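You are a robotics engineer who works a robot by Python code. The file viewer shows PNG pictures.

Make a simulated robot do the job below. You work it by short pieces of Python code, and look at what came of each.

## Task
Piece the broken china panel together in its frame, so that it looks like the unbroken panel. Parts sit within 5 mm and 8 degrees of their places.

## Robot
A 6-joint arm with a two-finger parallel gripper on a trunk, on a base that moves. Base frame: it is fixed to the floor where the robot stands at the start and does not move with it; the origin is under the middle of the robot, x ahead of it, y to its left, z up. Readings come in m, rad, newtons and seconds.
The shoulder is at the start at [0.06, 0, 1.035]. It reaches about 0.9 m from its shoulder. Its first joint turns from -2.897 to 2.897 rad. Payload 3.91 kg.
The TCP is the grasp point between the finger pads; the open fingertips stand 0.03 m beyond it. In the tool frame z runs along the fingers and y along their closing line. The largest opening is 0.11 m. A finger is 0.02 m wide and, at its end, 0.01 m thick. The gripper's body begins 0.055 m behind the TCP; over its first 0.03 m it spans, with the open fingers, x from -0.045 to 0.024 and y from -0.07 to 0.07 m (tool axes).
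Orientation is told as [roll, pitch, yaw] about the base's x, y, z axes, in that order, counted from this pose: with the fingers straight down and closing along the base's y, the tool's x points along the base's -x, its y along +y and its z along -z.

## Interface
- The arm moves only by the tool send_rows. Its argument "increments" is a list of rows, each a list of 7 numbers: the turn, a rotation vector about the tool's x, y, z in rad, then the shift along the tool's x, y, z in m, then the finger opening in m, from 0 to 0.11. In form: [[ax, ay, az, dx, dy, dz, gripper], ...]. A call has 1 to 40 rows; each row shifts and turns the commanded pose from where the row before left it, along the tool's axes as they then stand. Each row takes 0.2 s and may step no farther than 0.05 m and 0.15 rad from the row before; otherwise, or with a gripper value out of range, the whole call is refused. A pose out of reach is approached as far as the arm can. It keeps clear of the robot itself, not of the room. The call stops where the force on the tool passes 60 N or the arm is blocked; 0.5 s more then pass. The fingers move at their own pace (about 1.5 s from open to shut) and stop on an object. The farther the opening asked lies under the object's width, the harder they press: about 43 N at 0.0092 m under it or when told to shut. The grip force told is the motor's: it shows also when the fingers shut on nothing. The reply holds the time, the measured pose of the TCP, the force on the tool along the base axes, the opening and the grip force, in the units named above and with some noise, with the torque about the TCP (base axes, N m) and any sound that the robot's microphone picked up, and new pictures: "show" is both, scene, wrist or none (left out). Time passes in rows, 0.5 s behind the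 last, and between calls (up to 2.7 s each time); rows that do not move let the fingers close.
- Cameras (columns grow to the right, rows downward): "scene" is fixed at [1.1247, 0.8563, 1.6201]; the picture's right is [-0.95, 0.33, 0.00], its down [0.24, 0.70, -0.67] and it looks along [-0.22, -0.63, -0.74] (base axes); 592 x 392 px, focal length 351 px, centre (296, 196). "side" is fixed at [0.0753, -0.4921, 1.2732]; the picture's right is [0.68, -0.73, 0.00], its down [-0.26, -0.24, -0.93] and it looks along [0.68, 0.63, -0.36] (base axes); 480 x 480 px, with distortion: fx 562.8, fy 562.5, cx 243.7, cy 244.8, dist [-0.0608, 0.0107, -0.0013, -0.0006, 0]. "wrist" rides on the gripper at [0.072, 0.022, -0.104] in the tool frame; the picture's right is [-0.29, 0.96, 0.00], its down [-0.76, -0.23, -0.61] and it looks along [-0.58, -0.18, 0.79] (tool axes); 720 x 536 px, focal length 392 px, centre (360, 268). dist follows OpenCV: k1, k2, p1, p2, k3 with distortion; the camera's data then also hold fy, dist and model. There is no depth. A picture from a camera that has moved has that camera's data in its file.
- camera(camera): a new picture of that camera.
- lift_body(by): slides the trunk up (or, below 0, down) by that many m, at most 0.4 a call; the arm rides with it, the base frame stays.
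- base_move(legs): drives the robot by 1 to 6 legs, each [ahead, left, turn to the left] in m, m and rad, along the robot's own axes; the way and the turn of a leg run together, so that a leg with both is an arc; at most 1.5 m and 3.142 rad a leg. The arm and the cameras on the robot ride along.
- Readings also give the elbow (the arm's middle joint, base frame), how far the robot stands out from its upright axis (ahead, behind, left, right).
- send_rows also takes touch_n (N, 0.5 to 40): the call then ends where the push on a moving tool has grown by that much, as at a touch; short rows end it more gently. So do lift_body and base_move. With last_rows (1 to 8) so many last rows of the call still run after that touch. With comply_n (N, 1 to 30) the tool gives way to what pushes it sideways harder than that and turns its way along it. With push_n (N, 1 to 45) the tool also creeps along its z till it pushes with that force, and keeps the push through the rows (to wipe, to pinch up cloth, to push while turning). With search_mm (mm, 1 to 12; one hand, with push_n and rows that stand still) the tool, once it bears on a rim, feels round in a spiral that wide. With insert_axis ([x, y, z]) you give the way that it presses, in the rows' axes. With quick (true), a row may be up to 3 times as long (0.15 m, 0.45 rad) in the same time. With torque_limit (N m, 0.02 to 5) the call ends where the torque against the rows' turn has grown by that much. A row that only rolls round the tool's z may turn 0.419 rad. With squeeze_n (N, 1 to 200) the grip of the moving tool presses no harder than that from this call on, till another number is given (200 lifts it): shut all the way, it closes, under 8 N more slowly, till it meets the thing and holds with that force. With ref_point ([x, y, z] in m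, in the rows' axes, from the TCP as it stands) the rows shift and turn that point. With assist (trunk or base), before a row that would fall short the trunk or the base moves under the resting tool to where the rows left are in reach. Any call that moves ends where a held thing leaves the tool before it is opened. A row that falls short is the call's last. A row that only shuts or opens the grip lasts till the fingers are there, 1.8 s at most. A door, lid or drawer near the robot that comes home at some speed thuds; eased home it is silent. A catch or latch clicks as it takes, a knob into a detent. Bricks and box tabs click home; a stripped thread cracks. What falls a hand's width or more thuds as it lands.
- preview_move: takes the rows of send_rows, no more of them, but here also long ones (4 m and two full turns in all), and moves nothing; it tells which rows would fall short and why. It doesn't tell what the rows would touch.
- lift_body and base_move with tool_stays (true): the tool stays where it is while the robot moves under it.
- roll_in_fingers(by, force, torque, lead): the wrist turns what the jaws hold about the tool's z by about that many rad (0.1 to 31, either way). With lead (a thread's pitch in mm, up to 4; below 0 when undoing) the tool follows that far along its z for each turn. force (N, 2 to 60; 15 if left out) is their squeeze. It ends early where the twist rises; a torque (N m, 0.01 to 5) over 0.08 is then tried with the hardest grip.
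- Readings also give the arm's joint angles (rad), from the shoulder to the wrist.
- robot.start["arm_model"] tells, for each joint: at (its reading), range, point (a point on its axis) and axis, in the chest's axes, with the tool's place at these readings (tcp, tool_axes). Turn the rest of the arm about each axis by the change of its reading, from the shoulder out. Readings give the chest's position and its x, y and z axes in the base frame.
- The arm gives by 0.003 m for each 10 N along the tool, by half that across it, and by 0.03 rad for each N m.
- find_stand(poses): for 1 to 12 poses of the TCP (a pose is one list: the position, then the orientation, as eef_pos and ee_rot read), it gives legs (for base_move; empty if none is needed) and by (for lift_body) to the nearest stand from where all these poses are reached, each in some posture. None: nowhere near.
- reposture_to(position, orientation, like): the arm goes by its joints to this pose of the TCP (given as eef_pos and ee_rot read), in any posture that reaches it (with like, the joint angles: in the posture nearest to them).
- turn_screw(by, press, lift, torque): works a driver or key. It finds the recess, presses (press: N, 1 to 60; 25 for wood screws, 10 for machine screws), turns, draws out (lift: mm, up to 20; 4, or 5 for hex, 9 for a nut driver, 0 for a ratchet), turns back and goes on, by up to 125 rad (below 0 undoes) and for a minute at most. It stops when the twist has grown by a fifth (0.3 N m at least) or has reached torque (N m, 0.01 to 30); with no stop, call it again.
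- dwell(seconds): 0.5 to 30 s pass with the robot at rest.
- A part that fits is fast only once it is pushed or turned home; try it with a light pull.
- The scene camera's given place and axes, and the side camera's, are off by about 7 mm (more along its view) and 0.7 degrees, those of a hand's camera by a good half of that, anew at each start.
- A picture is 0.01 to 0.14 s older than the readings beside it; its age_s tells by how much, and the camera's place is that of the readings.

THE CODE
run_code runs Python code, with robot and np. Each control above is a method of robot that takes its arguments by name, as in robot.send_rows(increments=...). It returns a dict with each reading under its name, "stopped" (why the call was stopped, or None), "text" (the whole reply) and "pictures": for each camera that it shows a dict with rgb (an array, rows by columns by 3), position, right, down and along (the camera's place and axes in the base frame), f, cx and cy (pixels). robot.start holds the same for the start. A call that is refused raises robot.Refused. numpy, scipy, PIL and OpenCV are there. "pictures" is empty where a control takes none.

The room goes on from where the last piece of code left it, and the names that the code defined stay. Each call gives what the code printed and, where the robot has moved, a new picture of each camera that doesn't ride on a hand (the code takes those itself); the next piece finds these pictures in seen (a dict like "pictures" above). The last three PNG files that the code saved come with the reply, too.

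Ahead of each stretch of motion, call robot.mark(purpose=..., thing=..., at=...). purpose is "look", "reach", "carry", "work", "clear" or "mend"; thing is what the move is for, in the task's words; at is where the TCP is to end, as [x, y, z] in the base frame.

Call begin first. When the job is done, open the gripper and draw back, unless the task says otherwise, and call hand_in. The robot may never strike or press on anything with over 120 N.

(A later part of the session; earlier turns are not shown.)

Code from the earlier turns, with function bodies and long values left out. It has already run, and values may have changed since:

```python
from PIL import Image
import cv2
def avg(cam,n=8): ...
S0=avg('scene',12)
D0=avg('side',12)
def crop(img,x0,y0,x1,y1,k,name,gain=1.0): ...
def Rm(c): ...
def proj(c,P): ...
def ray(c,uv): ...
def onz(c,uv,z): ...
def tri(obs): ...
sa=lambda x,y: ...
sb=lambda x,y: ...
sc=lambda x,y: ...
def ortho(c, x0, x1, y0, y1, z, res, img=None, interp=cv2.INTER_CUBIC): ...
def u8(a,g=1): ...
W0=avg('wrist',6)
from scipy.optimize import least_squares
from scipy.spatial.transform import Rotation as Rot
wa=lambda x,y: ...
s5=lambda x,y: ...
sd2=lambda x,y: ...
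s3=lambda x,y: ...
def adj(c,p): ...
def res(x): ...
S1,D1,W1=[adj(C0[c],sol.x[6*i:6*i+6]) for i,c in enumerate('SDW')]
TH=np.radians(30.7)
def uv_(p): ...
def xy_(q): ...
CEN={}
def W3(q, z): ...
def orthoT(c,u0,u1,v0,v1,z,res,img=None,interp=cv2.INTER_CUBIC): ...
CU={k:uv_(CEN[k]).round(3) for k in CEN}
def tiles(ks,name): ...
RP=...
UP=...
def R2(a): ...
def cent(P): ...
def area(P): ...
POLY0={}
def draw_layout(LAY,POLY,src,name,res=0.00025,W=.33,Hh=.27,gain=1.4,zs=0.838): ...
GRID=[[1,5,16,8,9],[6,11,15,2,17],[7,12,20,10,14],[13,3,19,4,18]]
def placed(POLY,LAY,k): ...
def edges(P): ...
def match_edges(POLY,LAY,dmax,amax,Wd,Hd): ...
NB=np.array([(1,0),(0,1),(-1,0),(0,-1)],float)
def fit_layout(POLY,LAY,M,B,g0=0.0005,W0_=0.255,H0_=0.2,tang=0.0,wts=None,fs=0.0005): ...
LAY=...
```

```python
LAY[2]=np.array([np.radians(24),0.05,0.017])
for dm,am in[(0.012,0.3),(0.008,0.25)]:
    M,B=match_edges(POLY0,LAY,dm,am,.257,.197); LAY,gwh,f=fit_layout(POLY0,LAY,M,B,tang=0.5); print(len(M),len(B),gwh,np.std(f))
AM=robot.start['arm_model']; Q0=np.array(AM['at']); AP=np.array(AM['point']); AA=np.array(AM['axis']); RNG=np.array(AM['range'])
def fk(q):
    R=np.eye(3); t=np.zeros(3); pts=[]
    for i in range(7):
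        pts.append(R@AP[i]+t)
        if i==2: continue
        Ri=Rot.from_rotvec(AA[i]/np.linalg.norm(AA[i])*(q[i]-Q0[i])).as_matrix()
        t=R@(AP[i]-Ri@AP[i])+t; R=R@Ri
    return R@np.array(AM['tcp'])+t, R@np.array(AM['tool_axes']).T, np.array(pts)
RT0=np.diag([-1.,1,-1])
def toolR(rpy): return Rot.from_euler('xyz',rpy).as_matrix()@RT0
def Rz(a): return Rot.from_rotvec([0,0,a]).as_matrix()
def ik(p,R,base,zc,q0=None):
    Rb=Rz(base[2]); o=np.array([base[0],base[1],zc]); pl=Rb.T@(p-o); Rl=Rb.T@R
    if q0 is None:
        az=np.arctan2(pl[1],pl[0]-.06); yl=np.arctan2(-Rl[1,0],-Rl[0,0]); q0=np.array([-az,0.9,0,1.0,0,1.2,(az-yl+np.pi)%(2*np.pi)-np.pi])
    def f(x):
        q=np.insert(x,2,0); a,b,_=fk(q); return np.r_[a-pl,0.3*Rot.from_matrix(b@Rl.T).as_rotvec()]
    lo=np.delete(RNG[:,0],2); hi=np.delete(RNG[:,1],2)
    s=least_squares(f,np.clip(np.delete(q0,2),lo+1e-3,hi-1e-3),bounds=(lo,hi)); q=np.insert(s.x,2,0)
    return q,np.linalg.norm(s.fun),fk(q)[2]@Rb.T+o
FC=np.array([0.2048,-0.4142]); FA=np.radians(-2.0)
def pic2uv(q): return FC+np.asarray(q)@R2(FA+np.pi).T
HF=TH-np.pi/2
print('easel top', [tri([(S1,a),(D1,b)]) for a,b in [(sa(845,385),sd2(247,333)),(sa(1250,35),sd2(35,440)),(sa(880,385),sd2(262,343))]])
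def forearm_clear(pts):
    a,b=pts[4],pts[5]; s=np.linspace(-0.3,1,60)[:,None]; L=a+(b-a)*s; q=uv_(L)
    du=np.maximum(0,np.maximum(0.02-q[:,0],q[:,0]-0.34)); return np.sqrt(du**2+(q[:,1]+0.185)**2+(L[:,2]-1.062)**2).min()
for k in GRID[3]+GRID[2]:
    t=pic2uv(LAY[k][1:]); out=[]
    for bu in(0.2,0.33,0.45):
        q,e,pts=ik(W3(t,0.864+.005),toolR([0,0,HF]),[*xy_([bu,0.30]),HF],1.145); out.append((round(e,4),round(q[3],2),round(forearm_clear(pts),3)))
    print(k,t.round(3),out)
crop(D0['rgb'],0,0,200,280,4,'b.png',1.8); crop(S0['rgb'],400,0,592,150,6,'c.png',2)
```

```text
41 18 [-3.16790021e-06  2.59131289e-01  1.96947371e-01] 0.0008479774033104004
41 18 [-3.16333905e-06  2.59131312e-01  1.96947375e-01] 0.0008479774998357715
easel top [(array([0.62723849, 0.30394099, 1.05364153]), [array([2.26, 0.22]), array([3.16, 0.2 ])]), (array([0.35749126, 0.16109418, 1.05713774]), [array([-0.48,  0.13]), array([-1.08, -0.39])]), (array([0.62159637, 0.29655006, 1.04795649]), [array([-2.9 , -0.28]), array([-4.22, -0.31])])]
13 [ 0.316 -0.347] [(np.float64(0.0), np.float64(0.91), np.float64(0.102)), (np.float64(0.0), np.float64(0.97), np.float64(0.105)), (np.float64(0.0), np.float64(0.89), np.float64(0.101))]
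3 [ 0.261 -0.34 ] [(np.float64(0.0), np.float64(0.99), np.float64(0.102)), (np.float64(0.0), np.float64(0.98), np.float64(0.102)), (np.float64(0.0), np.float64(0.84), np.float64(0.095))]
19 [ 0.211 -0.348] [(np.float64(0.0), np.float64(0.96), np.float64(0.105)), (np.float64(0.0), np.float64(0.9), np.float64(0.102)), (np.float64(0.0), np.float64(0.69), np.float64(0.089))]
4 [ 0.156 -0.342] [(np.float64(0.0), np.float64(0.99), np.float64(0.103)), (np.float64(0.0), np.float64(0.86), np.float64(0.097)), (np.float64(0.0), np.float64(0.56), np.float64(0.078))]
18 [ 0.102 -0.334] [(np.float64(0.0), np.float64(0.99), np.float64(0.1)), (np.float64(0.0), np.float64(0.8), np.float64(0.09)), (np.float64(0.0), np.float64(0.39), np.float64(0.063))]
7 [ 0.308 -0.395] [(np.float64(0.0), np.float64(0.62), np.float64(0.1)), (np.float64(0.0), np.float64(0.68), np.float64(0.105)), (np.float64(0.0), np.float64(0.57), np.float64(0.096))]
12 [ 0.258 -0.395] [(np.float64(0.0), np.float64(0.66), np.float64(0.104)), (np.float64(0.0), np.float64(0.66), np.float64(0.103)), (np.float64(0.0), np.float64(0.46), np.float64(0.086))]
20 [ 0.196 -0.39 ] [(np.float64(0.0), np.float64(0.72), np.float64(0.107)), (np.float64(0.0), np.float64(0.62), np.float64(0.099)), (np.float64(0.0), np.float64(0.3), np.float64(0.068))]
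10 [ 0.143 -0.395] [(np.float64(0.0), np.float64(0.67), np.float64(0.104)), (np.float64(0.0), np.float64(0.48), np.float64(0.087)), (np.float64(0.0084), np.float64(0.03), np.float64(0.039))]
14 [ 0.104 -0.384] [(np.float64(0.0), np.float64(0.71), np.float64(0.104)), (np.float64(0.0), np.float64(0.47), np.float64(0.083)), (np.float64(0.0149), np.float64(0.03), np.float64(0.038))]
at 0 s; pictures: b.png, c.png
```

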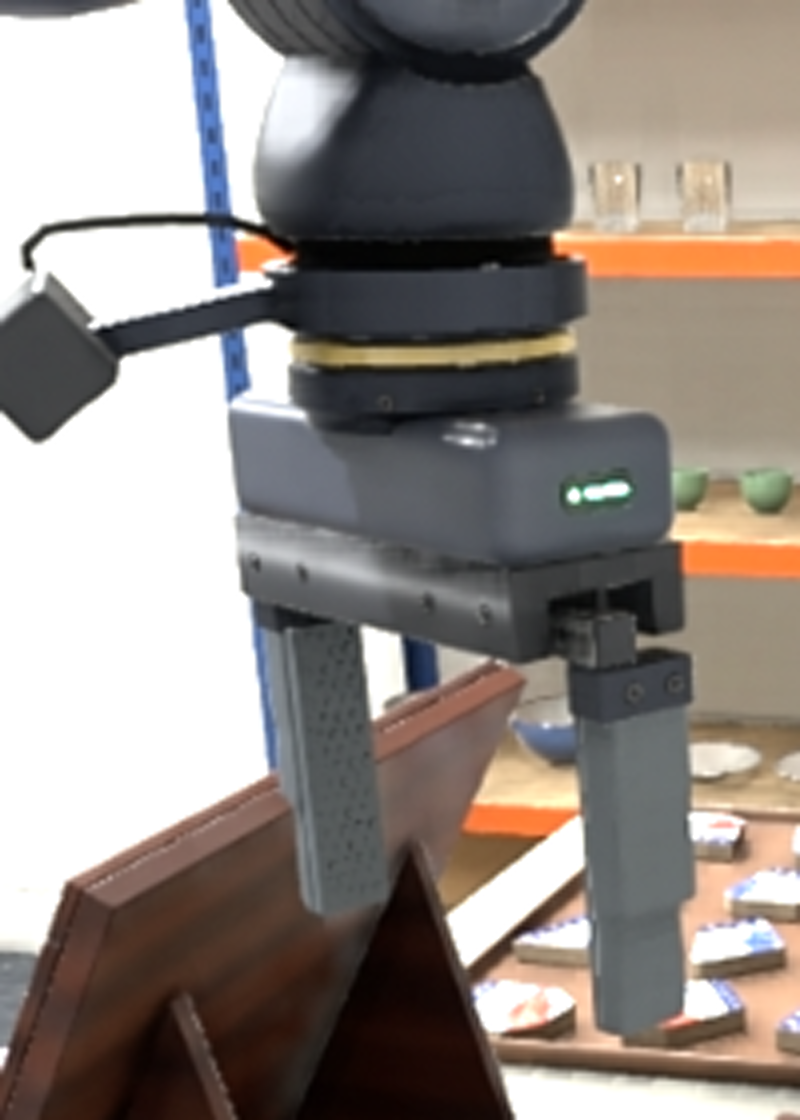

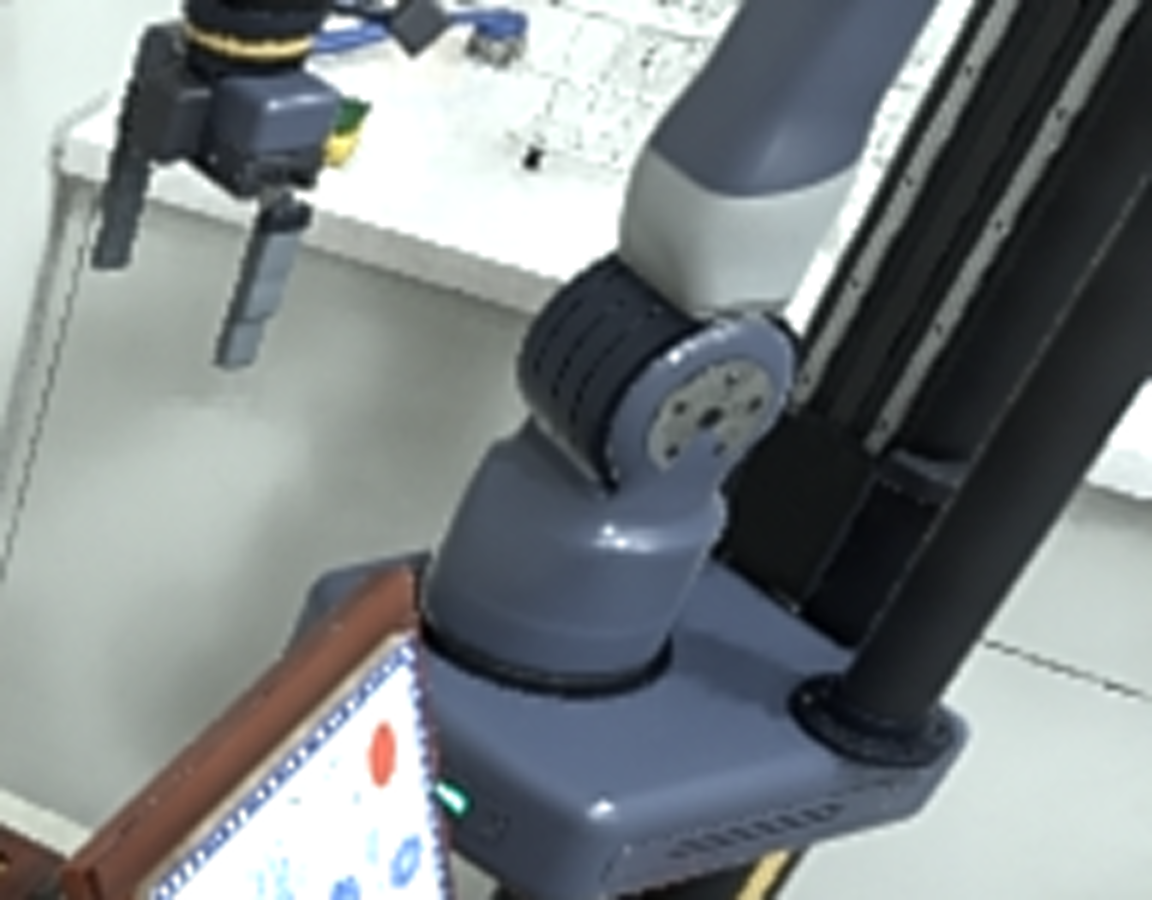

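```python
import pickle,os
ST={'r':robot.start}; LOG=[]
def keep(r):
    if 'eef_pos' in r: ST['r']=r; LOG.append({k:v for k,v in r.items() if k not in('pictures','text')})
    return r
def base_uv(r=None):
    b=(r or ST['r'])['robot x, y, heading']; return np.r_[uv_(np.array(b[:2])),b[2]-TH]
def twist(a,b):
    th=b[2]-a[2]; d=R2(-a[2])@(np.array(b[:2])-a[:2])
    if abs(th)<1e-6: return [d[0],d[1],0.0]
    V=np.array([[np.sin(th),-(1-np.cos(th))],[1-np.cos(th),np.sin(th)]])/th
    return [*np.linalg.solve(V,d),th]
def sim_legs(a,legs,n=40):
    a=np.array(a,float); out=[a.copy()]
    for l in legs:
        for i in range(n):
            a[:2]+=R2(a[2]+l[2]/n/2)@np.array(l[:2])/n; a[2]+=l[2]/n; out.append(a.copy())
    return np.array(out)
def ctr_clear(p):
    du=np.maximum(0,np.maximum(-p[:,0],p[:,0]-0.892)); dv=np.maximum(0,p[:,1]); return np.hypot(du,dv)-0.296
def plan_legs(wps,a=None):
    a=base_uv() if a is None else np.array(a,float); a0=a.copy(); legs=[]
    for w in wps:
        w=np.array([w[0],w[1],np.radians(w[2])]); legs.append([float(x) for x in twist(a,w)]); a=w
    p=sim_legs(a0,legs); return legs,ctr_clear(p).min(),p[:,0].min()
def brief(r):
    print('t',r.get('time'),'stop',r['stopped'],'tcp',uv_(np.array(r['eef_pos'])).round(4),round(r['eef_pos'][2],4),'rot',np.round(r['ee_rot'],3),'F',r['ft_force'],'gap',r['finger_gap'],r['grip_force'],'base',base_uv(r).round(4),'chest',r['chest position'][2],r.get('sound',''))
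legs,c,um=plan_legs([(-0.345,0.06,-40),(-0.21,0.275,-62)]); print(legs,c,um)
robot.mark(purpose='reach',thing='bottom-left corner piece of the china panel',at=[*CEN[13][:2],0.864])
r=keep(robot.lift_body(by=0.11)); brief(r)
r=keep(robot.base_move(legs=legs[:1])); brief(r); print(r['text'])
```

```text
[[-0.09803578887463622, 0.16751662325442906, -0.15931562043547265], [-0.08263482970965993, 0.2417006504986202, -0.3839724354387525]] 0.04025721998214671 -0.3622305777565734
t 1.9 stop None tcp [-0.0831 -0.3689] 1.2251 rot [-0.001  0.003  0.001] F [0.3, 0.4, 1.1] gap 0.1102 0.1 base [-0.3622 -0.1331 -0.5388] chest 1.1444 
t 3.8 stop None tcp [-0.1071 -0.2183] 1.2248 rot [-0.001  0.001 -0.159] F [-0.1, -0.5, 0.3] gap 0.1102 0.1 base [-0.3489  0.0595 -0.6948] chest 1.145 
time: 3.8
eef_pos: [0.2629, 0.0566, 1.2248]
ee_rot: [-0.001, 0.001, -0.159]
ft_force: [-0.1, -0.5, 0.3]
ft_torque: [-0.01, 0.03, 0.01]
finger_gap: 0.1102
grip_force: 0.1
joint angles: [0.197, 0.026, 0.0, 1.693, 0.0, 1.424, -0.197]
elbow: [-0.0462, 0.1738, 1.5077]
trunk travel left (down, up): [-0.585, 0.005]
robot x, y, heading: [-0.0869, 0.172, -0.159]
stands out: [0.407, 0.296, 0.296, 0.296]
chest position: [-0.0854, 0.1742, 1.145]
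chest axes: [[0.9873, -0.159, -0.0001], [0.159, 0.9873, -0.0005], [0.0002, 0.0004, 1.0]]
at 4 s; pictures: scene, side
```

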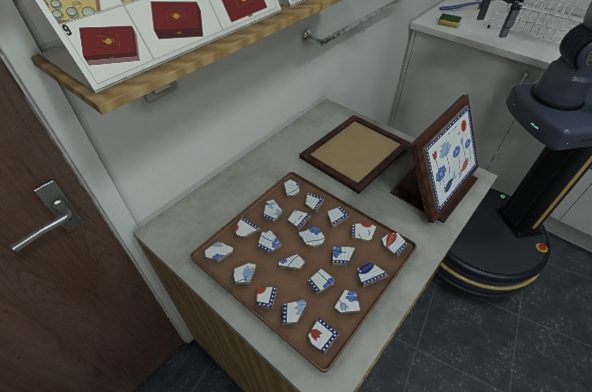

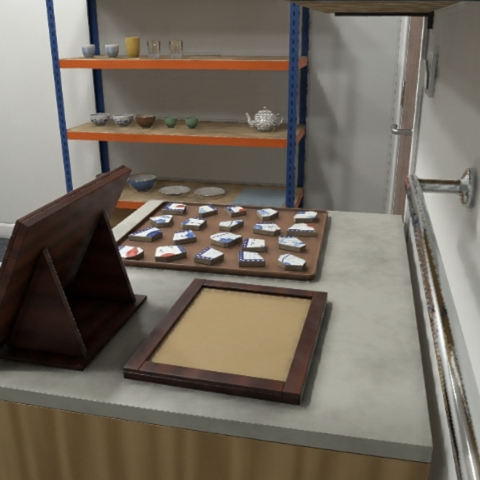

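```python
legs,c,um=plan_legs([(-0.21,0.275,-62),(0.02,0.345,-83),(0.33,0.315,-90)]); print(legs,c,um)
r=keep(robot.base_move(legs=legs)); brief(r)
VIEWS=[]
def snap(tag,n=3):
    p=avg('wrist',n); p['tag']=tag; p['r']={k:v for k,v in ST['r'].items() if k not in('pictures','text')}; p['i']=len(VIEWS); VIEWS.append(p); return p
VIEWS.append(dict(W0,tag='start',r={k:v for k,v in robot.start.items() if k not in('pictures','text')},i=0))
p=snap('front'); Image.fromarray(u8(p['rgb'])).resize((1440,1072),Image.BICUBIC).save('a.png')
```

```text
[[-0.0801507671261355, 0.2452642190569876, -0.3872880558742251], [0.002415645850337456, 0.24175522157858773, -0.36651914291880927], [0.04889949746387085, 0.3077817134426392, -0.12217304763960302]] 0.01900107504755849 -0.3489341411103809
t 8.9 stop None tcp [ 0.2702 -0.0473] 1.2247 rot [-0.003  0.    -1.038] F [-0.5, 0.4, 0.5] gap 0.1102 0.0 base [ 0.3305  0.3129 -1.5698] chest 1.1445
at 9 s; pictures: scene, side, a.png
```

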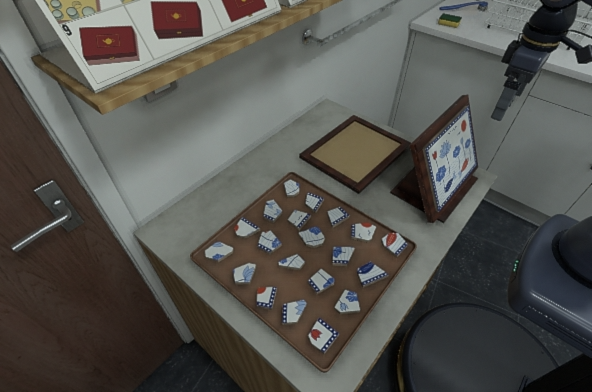

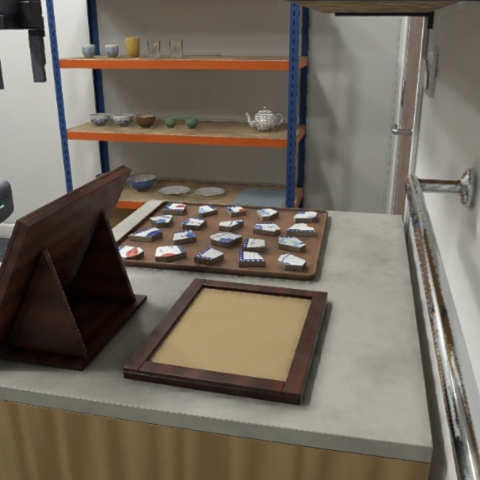

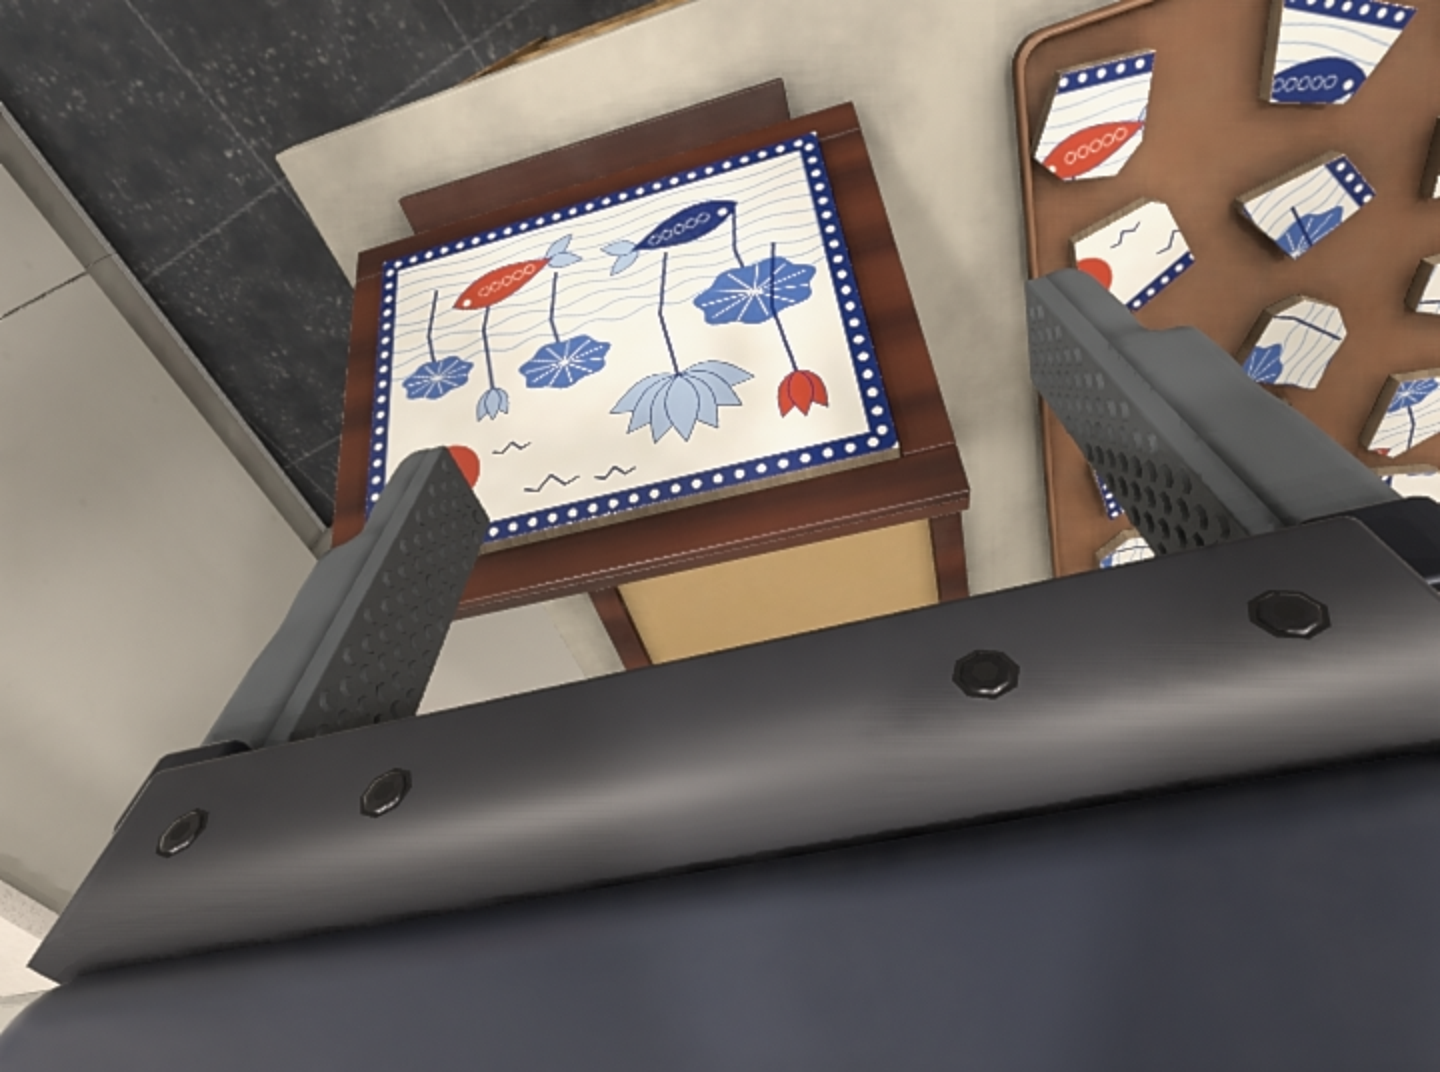

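```python
def span_ext(P,x0,x1):
    # min/max y of convex polygon within strip x0..x1, and where
    xs=np.linspace(x0,x1,81); Q=np.roll(P,-1,0); ymax=np.full(81,-9.); ymin=np.full(81,9.)
    for a,b in zip(P,Q):
        if abs(b[0]-a[0])<1e-9: continue
        t=(xs-a[0])/(b[0]-a[0]); m=(t>=0)&(t<=1); y=a[1]+t*(b[1]-a[1])
        ymax[m]=np.maximum(ymax[m],y[m]); ymin[m]=np.minimum(ymin[m],y[m])
    return xs,ymin,ymax
def grasps(P):
    c=cent(P); P=P-c; A,Bq,T,N,L=edges(P); out=[]
    for e in range(len(P)):
        if L[e]<0.008: continue
        Rl=np.array([T[e],-N[e]]); Q=P@Rl.T   # edge e at bottom
        xa,xb=Q[e,0],Q[(e+1)%len(P),0]; best=None
        for s in np.arange(-0.014,0.0141,0.001):
            lo,hi=max(xa,s-.009),min(xb,s+.009)
            if hi-lo<0.005: continue
            xs,ymin,ymax=span_ext(Q,s-.009,s+.009); i=np.argmax(ymax); xv=xs[i]
            corner=i in(0,80); slope=abs(np.arctan((ymax[1]-ymax[0])/(xs[1]-xs[0]))) if i==0 else abs(np.arctan((ymax[80]-ymax[79])/(xs[1]-xs[0]))) if i==80 else 0
            marg=min(xv-lo,hi-xv)
            if corner: sc=3-np.degrees(slope)*0.35+min(0,marg*1e3)*2-0.25*abs(xv)*1e3*min(1,slope/0.1)-max(0,abs(s)*1e3-7)*0.3
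            else: sc=min(marg*1e3,4)-0.15*abs(xv)*1e3-1.0*max(0,lo*1e3+2,2-hi*1e3)
            sc-=0.03*abs(s)*1e3
            if best is None or sc>best['sc']:
                w=ymax[i]-Q[e,1]; mid=np.array([s,(ymax[i]+Q[e,1])/2])@Rl
                best=dict(sc=sc,e=e,s=s,w=w,mid=mid,dirn=N[e],corner=corner,slope=np.degrees(slope),marg=marg,xv=xv)
        if best: out.append(best)
    return sorted(out,key=lambda g:-g['sc'])
for k in sum(GRID[::-1],[]):
    print(k,' | '.join('e%d sc%.1f w%.0f s%.0f xv%.0f %s dirTray%.0f dirFrame%.0f'%(g['e'],g['sc'],g['w']*1e3,g['s']*1e3,g['xv']*1e3,'wedge%.0f'%g['slope'] if g['corner'] else 'vtx m%.0f'%(g['marg']*1e3),np.degrees(np.arctan2(*g['dirn'][::-1]))%180,np.degrees(np.arctan2(*g['dirn'][::-1])+LAY[k][0])%180) for g in grasps(POLY0[k])[:3]),' turn',round((np.degrees(LAY[k][0]+FA)+360)%360-180))
p=VIEWS[-1]
src=np.float32([(899,444),(366,553),(383,260),(816,130)])/2-0.5
Hr=cv2.getPerspectiveTransform(src,np.float32([[50,50],[1330,50],[1330,1026],[50,1026]]))
Image.fromarray(u8(cv2.warpPerspective(p['rgb'],Hr,(1380,1076),flags=cv2.INTER_CUBIC))).save('a.png')
```

```text
13 e1 sc2.5 w59 s4 xv9 vtx m4 dirTray144 dirFrame67 | e2 sc-1.4 w47 s7 xv-2 wedge10 dirTray77 dirFrame180 | e0 sc-1.4 w47 s-7 xv2 wedge10 dirTray66 dirFrame169  turn -79
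3 e1 sc3.8 w77 s-0 xv-2 vtx m5 dirTray123 dirFrame149 | e4 sc2.8 w70 s-3 xv-8 vtx m4 dirTray176 dirFrame22 | e0 sc0.1 w49 s7 xv-2 wedge6 dirTray71 dirFrame97  turn 24
19 e1 sc3.6 w53 s-0 xv2 vtx m7 dirTray125 dirFrame25 | e4 sc2.9 w55 s-2 xv-7 vtx m4 dirTray161 dirFrame60 | e0 sc0.5 w78 s-1 xv6 vtx m2 dirTray59 dirFrame138  turn 77
4 e0 sc3.4 w74 s-0 xv-4 vtx m5 dirTray35 dirFrame37 | e5 sc3.3 w59 s-0 xv4 vtx m4 dirTray160 dirFrame163 | e4 sc0.3 w61 s-8 xv-13 vtx m4 dirTray86 dirFrame89  turn 1
18 e1 sc1.0 w56 s7 xv13 vtx m3 dirTray176 dirFrame162 | e0 sc-3.9 w46 s7 xv-2 wedge18 dirTray122 dirFrame108 | e2 sc-3.9 w46 s-7 xv2 wedge18 dirTray104 dirFrame90  turn -16
7 e2 sc2.0 w53 s7 xv12 vtx m4 dirTray105 dirFrame68 | e3 sc1.0 w50 s-7 xv-13 vtx m3 dirTray37 dirFrame1 | e1 sc0.9 w50 s-7 xv2 wedge4 dirTray33 dirFrame176  turn -39
12 e4 sc3.9 w61 s-0 xv-0 vtx m9 dirTray28 dirFrame144 | e5 sc2.6 w58 s-0 xv9 wedge1 dirTray63 dirFrame180 | e2 sc2.6 w58 s-0 xv-9 wedge1 dirTray64 dirFrame0  turn 114
20 e3 sc3.7 w67 s-0 xv-2 vtx m7 dirTray45 dirFrame141 | e2 sc2.1 w46 s-7 xv-11 vtx m5 dirTray144 dirFrame61 | e0 sc1.3 w61 s-1 xv-7 vtx m2 dirTray7 dirFrame104  turn 95
10 e0 sc2.6 w40 s-4 xv-8 vtx m5 dirTray67 dirFrame159 | e2 sc2.6 w40 s4 xv8 vtx m4 dirTray31 dirFrame124 | e4 sc-5.9 w58 s6 xv14 vtx m-4 dirTray169 dirFrame81  turn -90
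14 e1 sc3.9 w61 s-0 xv-1 vtx m8 dirTray119 dirFrame109 | e0 sc3.6 w71 s-0 xv2 vtx m7 dirTray53 dirFrame43 | e4 sc3.0 w56 s2 xv6 vtx m5 dirTray168 dirFrame158  turn 168
6 e4 sc0.5 w57 s-7 xv-13 vtx m3 dirTray179 dirFrame12 | e1 sc-2.0 w55 s-7 xv2 wedge12 dirTray167 dirFrame180 | e0 sc-2.5 w47 s7 xv-2 wedge14 dirTray85 dirFrame98  turn 11
11 e3 sc3.5 w51 s-0 xv4 vtx m5 dirTray119 dirFrame64 | e0 sc3.5 w51 s-0 xv-4 vtx m5 dirTray66 dirFrame11 | e2 sc2.5 w53 s5 xv9 vtx m5 dirTray39 dirFrame164  turn 123
15 e0 sc3.9 w57 s-0 xv-1 vtx m4 dirTray49 dirFrame128 | e2 sc3.6 w73 s-0 xv3 vtx m6 dirTray148 dirFrame47 | e3 sc2.9 w54 s-2 xv-7 vtx m4 dirTray25 dirFrame104  turn 77
2 e3 sc3.8 w56 s-0 xv-2 vtx m7 dirTray46 dirFrame72 | e1 sc3.4 w54 s-0 xv4 vtx m5 dirTray98 dirFrame124 | e4 sc2.0 w59 s-7 xv-12 vtx m4 dirTray134 dirFrame160  turn -156
17 e4 sc3.9 w56 s-0 xv1 vtx m8 dirTray4 dirFrame0 | e3 sc1.8 w65 s7 xv12 vtx m4 dirTray77 dirFrame73 | e0 sc-1.2 w66 s-8 xv-15 vtx m2 dirTray106 dirFrame103  turn -6
1 e4 sc3.0 w58 s2 xv6 vtx m5 dirTray1 dirFrame180 | e2 sc0.7 w58 s7 xv-2 wedge5 dirTray5 dirFrame5 | e0 sc-0.4 w53 s7 xv-2 wedge8 dirTray98 dirFrame97  turn 177
5 e1 sc3.6 w51 s-0 xv-2 vtx m7 dirTray52 dirFrame11 | e4 sc3.1 w49 s1 xv5 vtx m4 dirTray104 dirFrame63 | e3 sc-1.2 w51 s-7 xv2 wedge10 dirTray42 dirFrame1  turn -43
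16 e2 sc-0.2 w49 s-7 xv2 wedge7 dirTray96 dirFrame89 | e0 sc-0.2 w49 s7 xv-2 wedge7 dirTray103 dirFrame96 | e3 sc-3.2 w59 s-9 xv-16 vtx m2 dirTray18 dirFrame10  turn 171
8 e0 sc3.0 w59 s-2 xv-6 vtx m5 dirTray47 dirFrame12 | e4 sc2.5 w65 s4 xv9 vtx m4 dirTray108 dirFrame73 | e2 sc2.2 w60 s6 xv11 vtx m4 dirTray24 dirFrame169  turn -37
9 e1 sc-0.9 w48 s-7 xv2 wedge9 dirTray31 dirFrame2 | e3 sc-0.9 w48 s7 xv-2 wedge9 dirTray40 dirFrame11 | e0 sc-1.2 w41 s7 xv-2 wedge10 dirTray131 dirFrame102  turn 149
at 9 s; pictures: a.png
```

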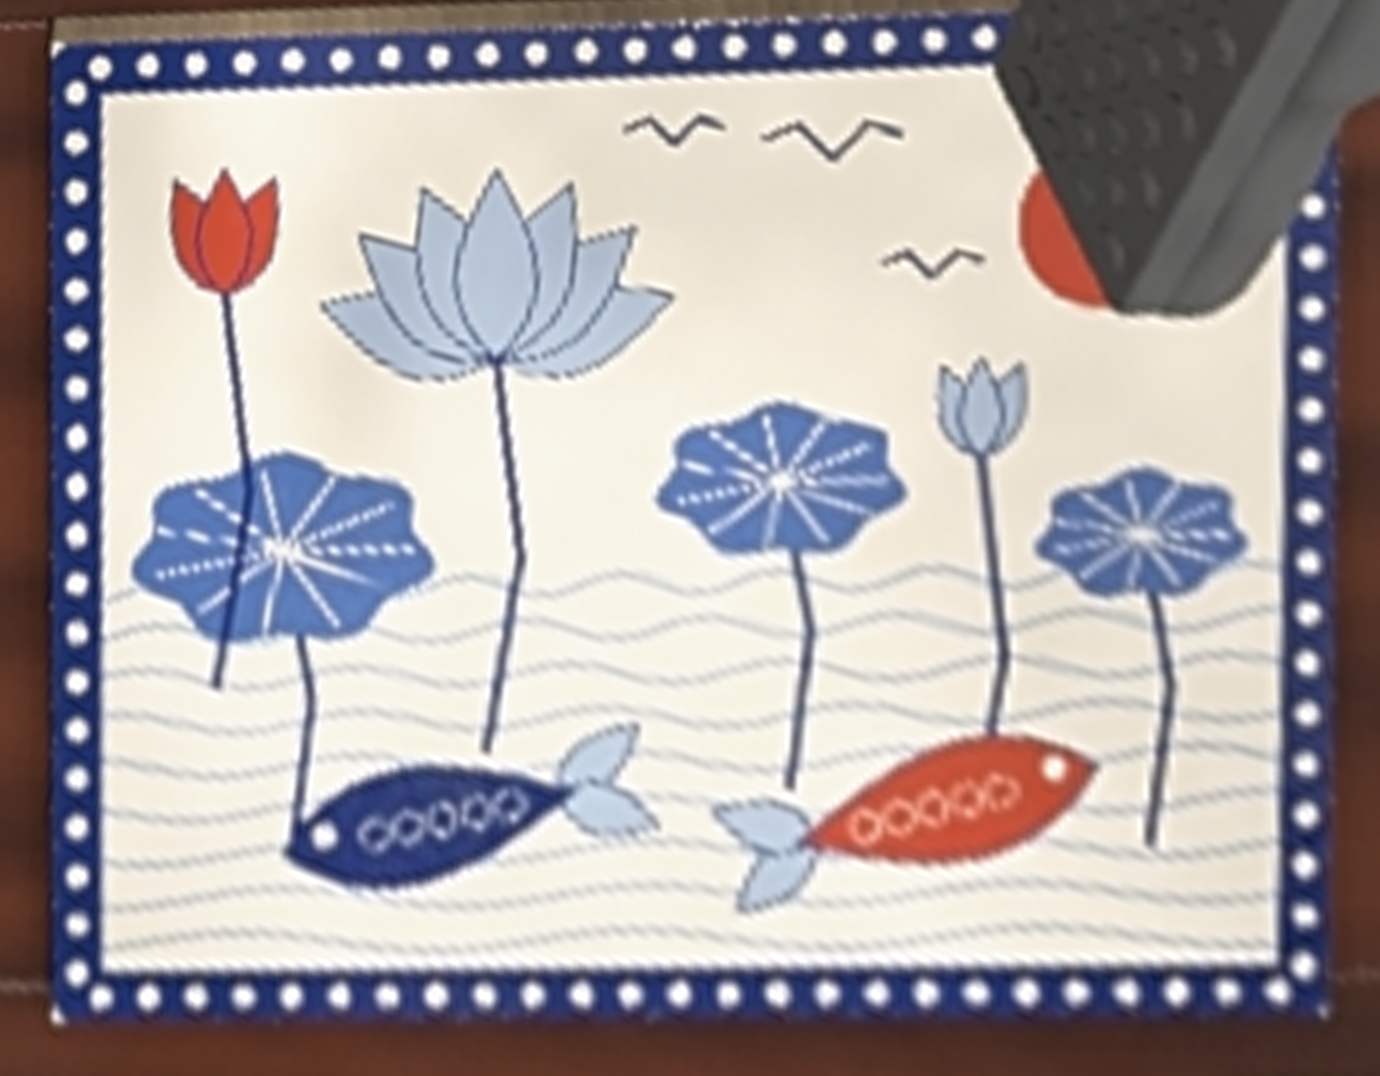

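```python
from scipy.interpolate import CubicSpline, PchipInterpolator
def cur():
    r=ST['r']; return np.array(r['eef_pos']),toolR(r['ee_rot'])
def psi_now():
    r=ST['r']; q=r['joint angles']; est=base_uv()[2]-q[0]-q[6]; y=r['ee_rot'][2]-TH
    return y+2*np.pi*np.round((est-y)/(2*np.pi))
def rows_from(poses,gaps,start=None):
    p,R=start or cur(); rows=[]
    for (p2,R2_),g in zip(poses,gaps):
        rows.append([*map(float,Rot.from_matrix(R.T@R2_).as_rotvec()),*map(float,R.T@(p2-p)),float(g)]); p,R=p2,R2_
    return rows
def path(wps,gap,vmax=0.036,wmax=0.125,nmin=3,g0=None,tilt=(0,0),gfrac=(0,0.7)):
    # wps: (u,v,z,psi_deg); smooth path from the present pose
    p,R=cur(); r=ST['r']; A=np.array([[*uv_(p),p[2],psi_now()]]+[[w[0],w[1],w[2],np.radians(w[3])] for w in wps])
    seg=np.maximum(np.linalg.norm(np.diff(A[:,:3],axis=0),axis=1)/vmax,np.abs(np.diff(A[:,3]))/wmax)+1e-6
    s=np.r_[0,np.cumsum(seg)]; f=PchipInterpolator(s,A)
    ss=np.linspace(0,s[-1],400); D=f(ss); c=np.r_[0,np.cumsum(np.maximum(np.linalg.norm(np.diff(D[:,:3],axis=0),axis=1)/vmax,np.abs(np.diff(D[:,3]))/wmax)+1e-9)]
    n=max(nmin,int(np.ceil(c[-1]+2))); w=np.minimum(np.minimum(np.arange(1,n+1),np.arange(n,0,-1))/3.,1); t=np.cumsum(w)/w.sum()
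    X=f(np.interp(t*c[-1],c,ss)); e0=np.array(r['ee_rot'][:2])
    T0=R@(Rz(A[0,3]+TH)@RT0).T; t0=(Rz(A[0,3]+TH)@RT0).T@Rot.from_matrix(T0).as_rotvec(); t1=np.array([tilt[0],tilt[1],0.])
    poses=[(W3(x[:2],x[2]),Rz(x[3]+TH)@RT0@Rot.from_rotvec(t0*(1-a)+t1*a).as_matrix()) for x,a in zip(X,t)]
    g0=ST.get('gap',0.11) if g0 is None else g0
    gaps=[gap if a>=gfrac[0] else g0 for a in t]
    return poses,gaps
def go(wps,gap,send={},**kw):
    poses,gaps=path(wps,gap,**kw); rows=rows_from(poses,gaps)
    for i in range(0,len(rows),40):
        r=keep(robot.send_rows(increments=rows[i:i+40],**send))
        if r['stopped']: break
    ST['gap']=gap; brief(r); print('  rows',len(rows),'err mm',((np.array(r['eef_pos'])-poses[-1][0])*1e3).round(1),np.round(Rot.from_matrix(toolR(r['ee_rot'])@poses[-1][1].T).as_rotvec(),4)); return r
def show(p,name,k=2): Image.fromarray(u8(cv2.resize(p['rgb'],None,fx=k,fy=k,interpolation=cv2.INTER_CUBIC))).save(name)
r=go([(0.56,-0.11,1.13,-65)],0.07); p=snap('tray1'); show(p,'a.png')
```

```text
t 12.3 stop None tcp [ 0.5591 -0.1101] 1.13 rot [-0.001  0.003 -0.598] F [0.5, 0.2, 0.7] gap 0.0702 0.2 base [ 0.3305  0.3129 -1.5698] chest 1.1455 
  rows 11 err mm [-0.8 -0.5  0. ] [0.0009 0.003  0.0006]
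at 12 s; pictures: scene, side, a.png
```

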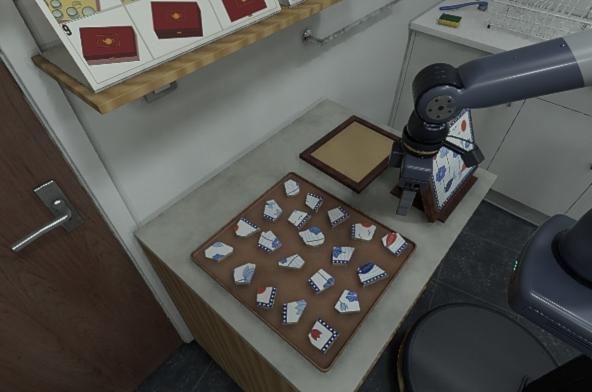

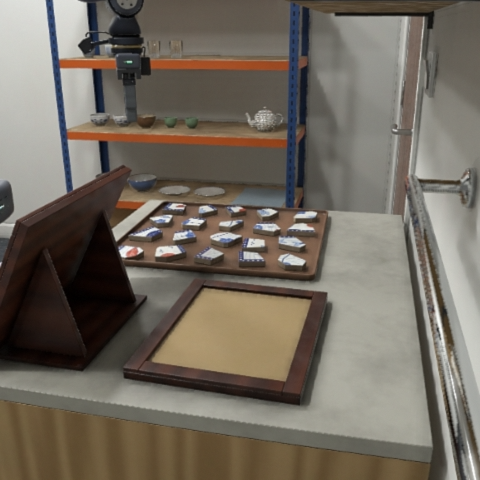

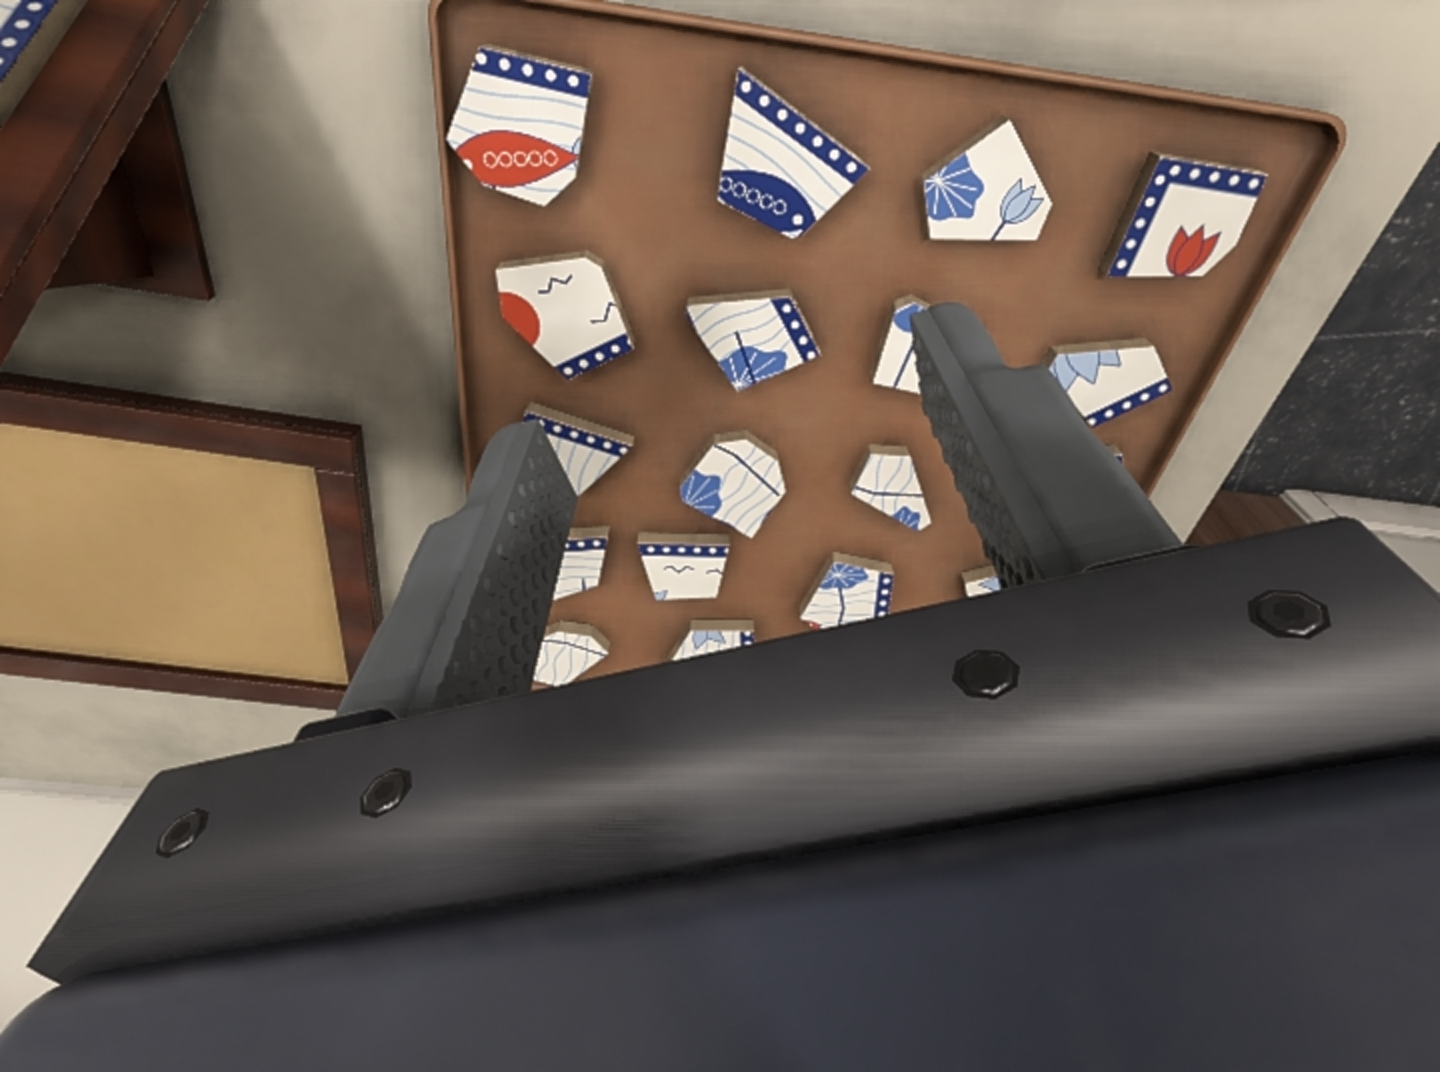

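```python
r=go([(0.515,-0.255,1.0,-38)],0.07); p=snap('tray2'); show(p,'a.png')
r=go([(0.486,-0.289,0.895,-18.5)],0.07); p=snap('pre13'); show(p,'b.png')
```

```text
t 14.9 stop None tcp [ 0.5168 -0.2561] 1.0034 rot [ 0.003 -0.003 -0.129] F [0.4, 0.7, 0.6] gap 0.0702 0.0 base [ 0.3304  0.313  -1.5698] chest 1.1455 
  rows 8 err mm [ 2.1 -0.1  3.4] [ 0.0026 -0.0034 -0.0016]
t 16.5 stop None tcp [ 0.4862 -0.2892] 0.8944 rot [-0.002  0.007  0.213] F [-0.3, 0.1, 0.1] gap 0.0702 0.1 base [ 0.3305  0.3129 -1.5698] chest 1.1464 
  rows 6 err mm [ 0.3 -0.1 -0.6] [-0.0034  0.0064  0.0001]
at 16 s; pictures: scene, side, a.png, b.png
```

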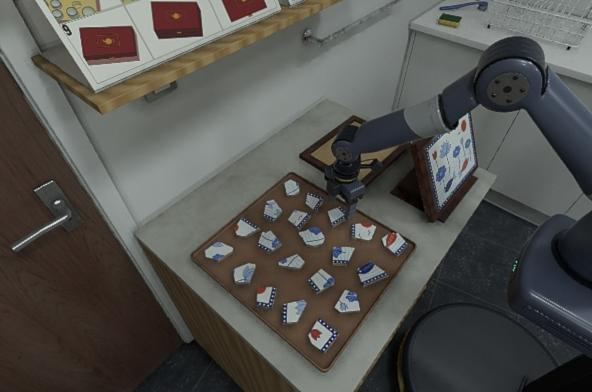

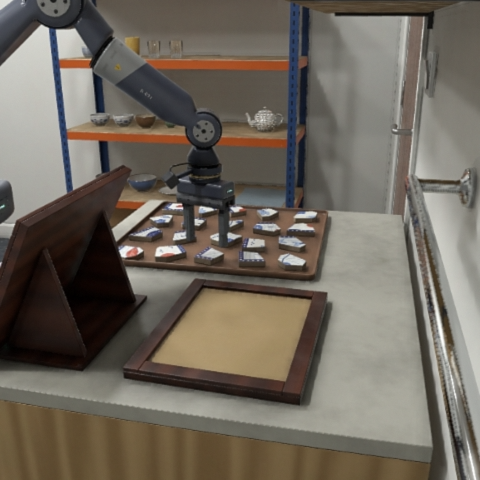

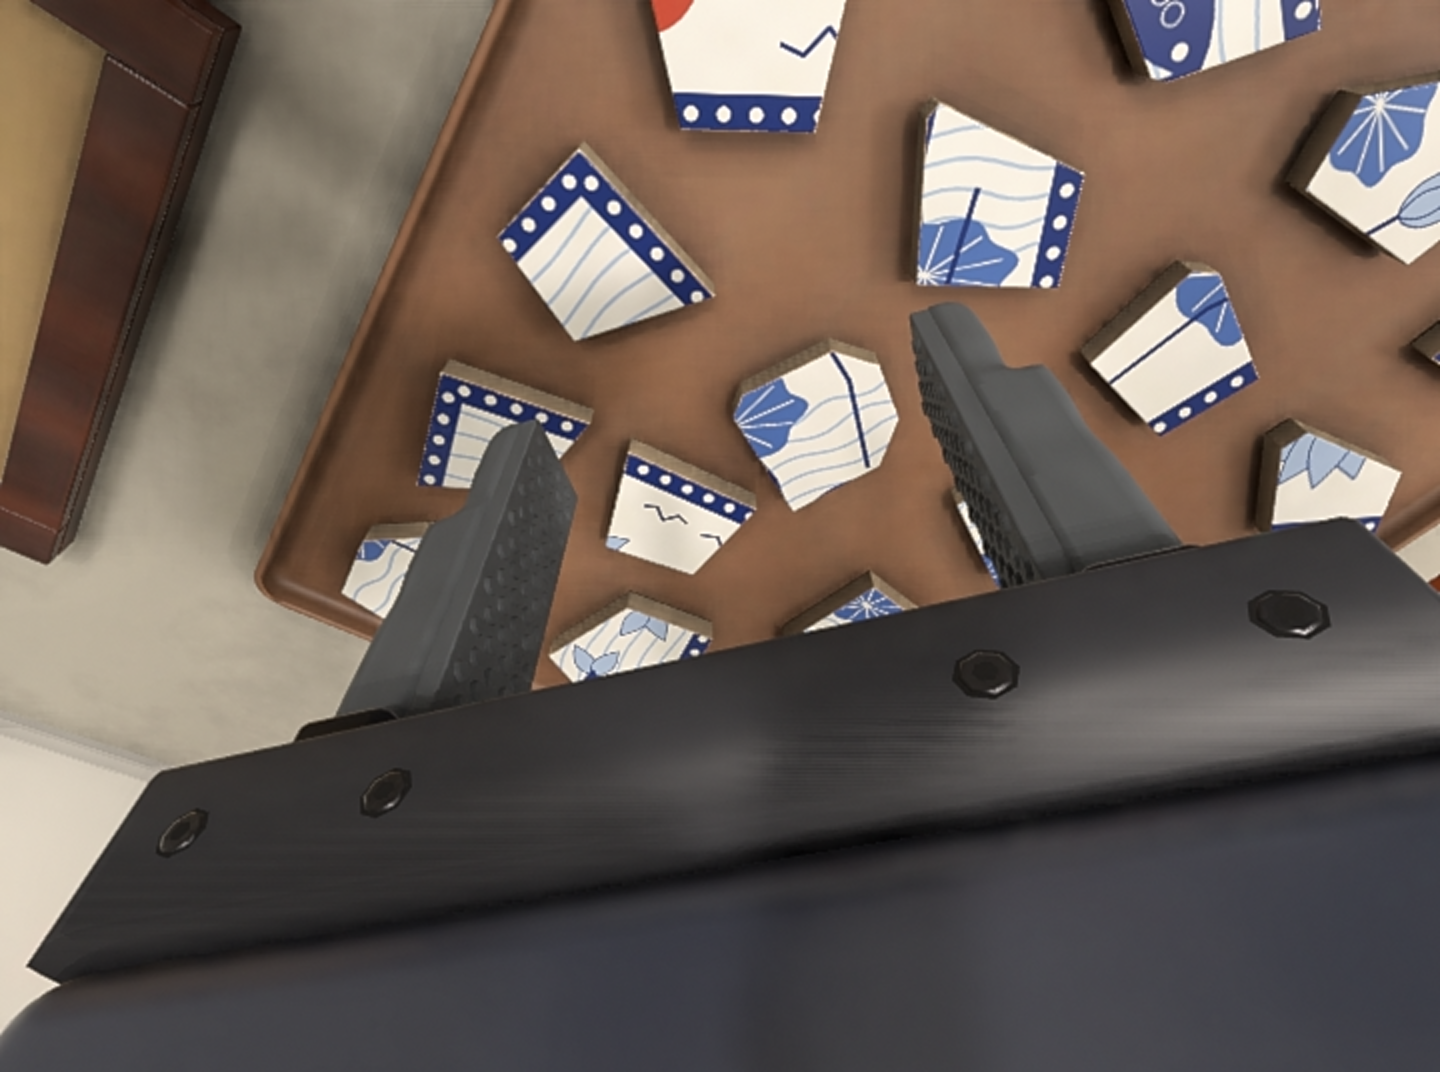

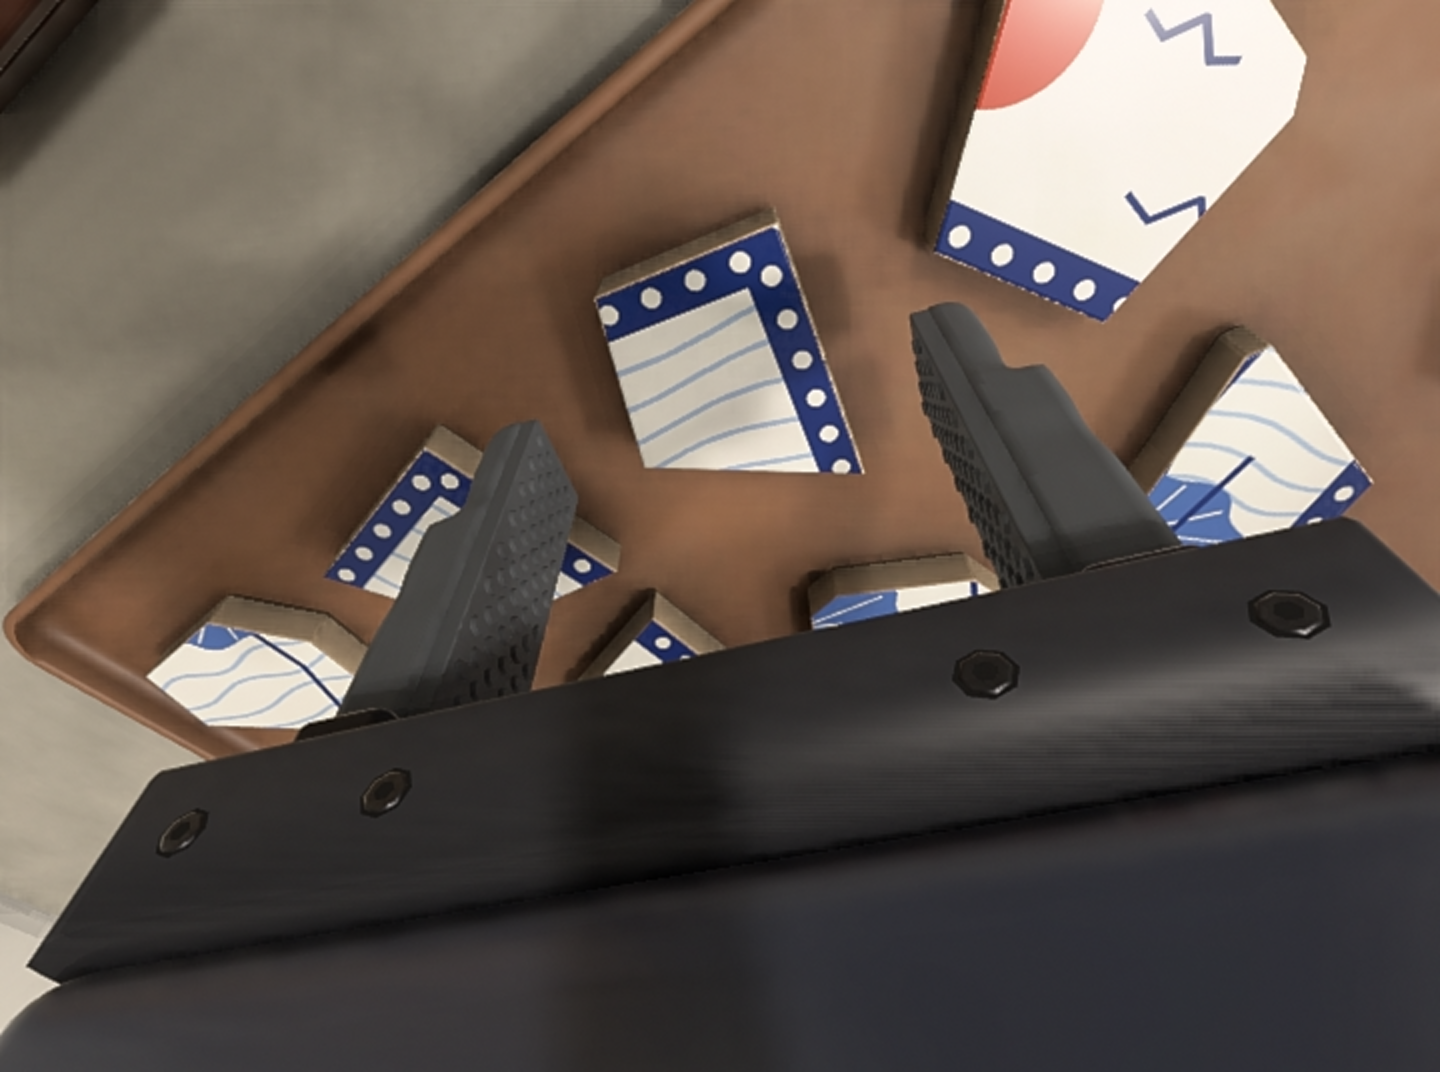

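```python
p=VIEWS[-1]
a=u8(p['rgb'][90:250,280:480]); Image.fromarray(cv2.resize(a,None,fx=7,fy=7,interpolation=cv2.INTER_NEAREST)).save('a.png')
a=u8(p['rgb'][140:300,200:520],2.2); Image.fromarray(cv2.resize(a,None,fx=5,fy=5,interpolation=cv2.INTER_CUBIC)).save('b.png')
for v in VIEWS:
    r=v['r']; R=toolR(r['ee_rot']); print(v['tag'],v['sd'],(R.T@(v['position']-r['eef_pos'])).round(4),(Rm(v)@R).round(4).tolist())
for i in range(3):
    q=robot.camera(camera='wrist'); w=q['pictures']['wrist']; print(q['taken'],w['position'],w['along'],w['age_s'])
print(q['text'])
print(p['rgb'][200,305:322].round(0)); print(p['rgb'][180,402:418].round(0))
```

```text
start 5.919054 [ 0.0725  0.022  -0.1044] [[-0.2901, 0.957, -0.0004], [-0.7591, -0.2305, -0.6088], [-0.5828, -0.1763, 0.7933]]
front 6.592851 [ 0.0728  0.0209 -0.1049] [[-0.2898, 0.9571, -0.0032], [-0.7609, -0.2324, -0.6059], [-0.5806, -0.1732, 0.7955]]
tray1 4.315307 [ 0.0731  0.0212 -0.1052] [[-0.2933, 0.9559, -0.0015], [-0.7587, -0.2338, -0.6081], [-0.5817, -0.1772, 0.7938]]
tray2 2.4619083 [ 0.0733  0.0224 -0.1036] [[-0.2887, 0.9575, -0.0033], [-0.761, -0.2316, -0.6059], [-0.5809, -0.1724, 0.7955]]
pre13 5.2624125 [ 0.0743  0.0224 -0.102 ] [[-0.2885, 0.9574, -0.0009], [-0.7582, -0.2291, -0.6105], [-0.5847, -0.1754, 0.792]]
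 [0.7325 0.305  0.9969] [ 0.6035 -0.0505 -0.7957] 0.12
 [0.7325 0.305  0.9969] [ 0.6035 -0.0505 -0.7957] 0.12
 [0.7325 0.305  0.9969] [ 0.6035 -0.0505 -0.7957] 0.12
taken
[[ 71.  49.  35.]
 [ 69.  48.  35.]
 [ 66.  47.  33.]
 [ 64.  45.  33.]
 [ 61.  43.  31.]
 [ 55.  38.  27.]
 [ 62.  49.  37.]
 [134. 124. 111.]
 [190. 181. 167.]
 [198. 190. 174.]
 [197. 189. 173.]
 [197. 191. 174.]
 [198. 191. 176.]
 [200. 193. 179.]
 [201. 195. 184.]
 [201. 197. 188.]
 [190. 188. 184.]]
[[202. 194. 178.]
 [206. 198. 183.]
 [213. 206. 197.]
 [188. 185. 189.]
 [ 78.  80. 102.]
 [ 38.  44.  80.]
 [ 41.  49.  92.]
 [ 41.  48.  88.]
 [ 50.  52.  83.]
 [ 92.  86.  99.]
 [123. 109. 104.]
 [118.  98.  82.]
 [113.  88.  70.]
 [118.  89.  70.]
 [122.  91.  73.]
 [121.  90.  72.]]
at 16 s; pictures: a.png, b.png
```

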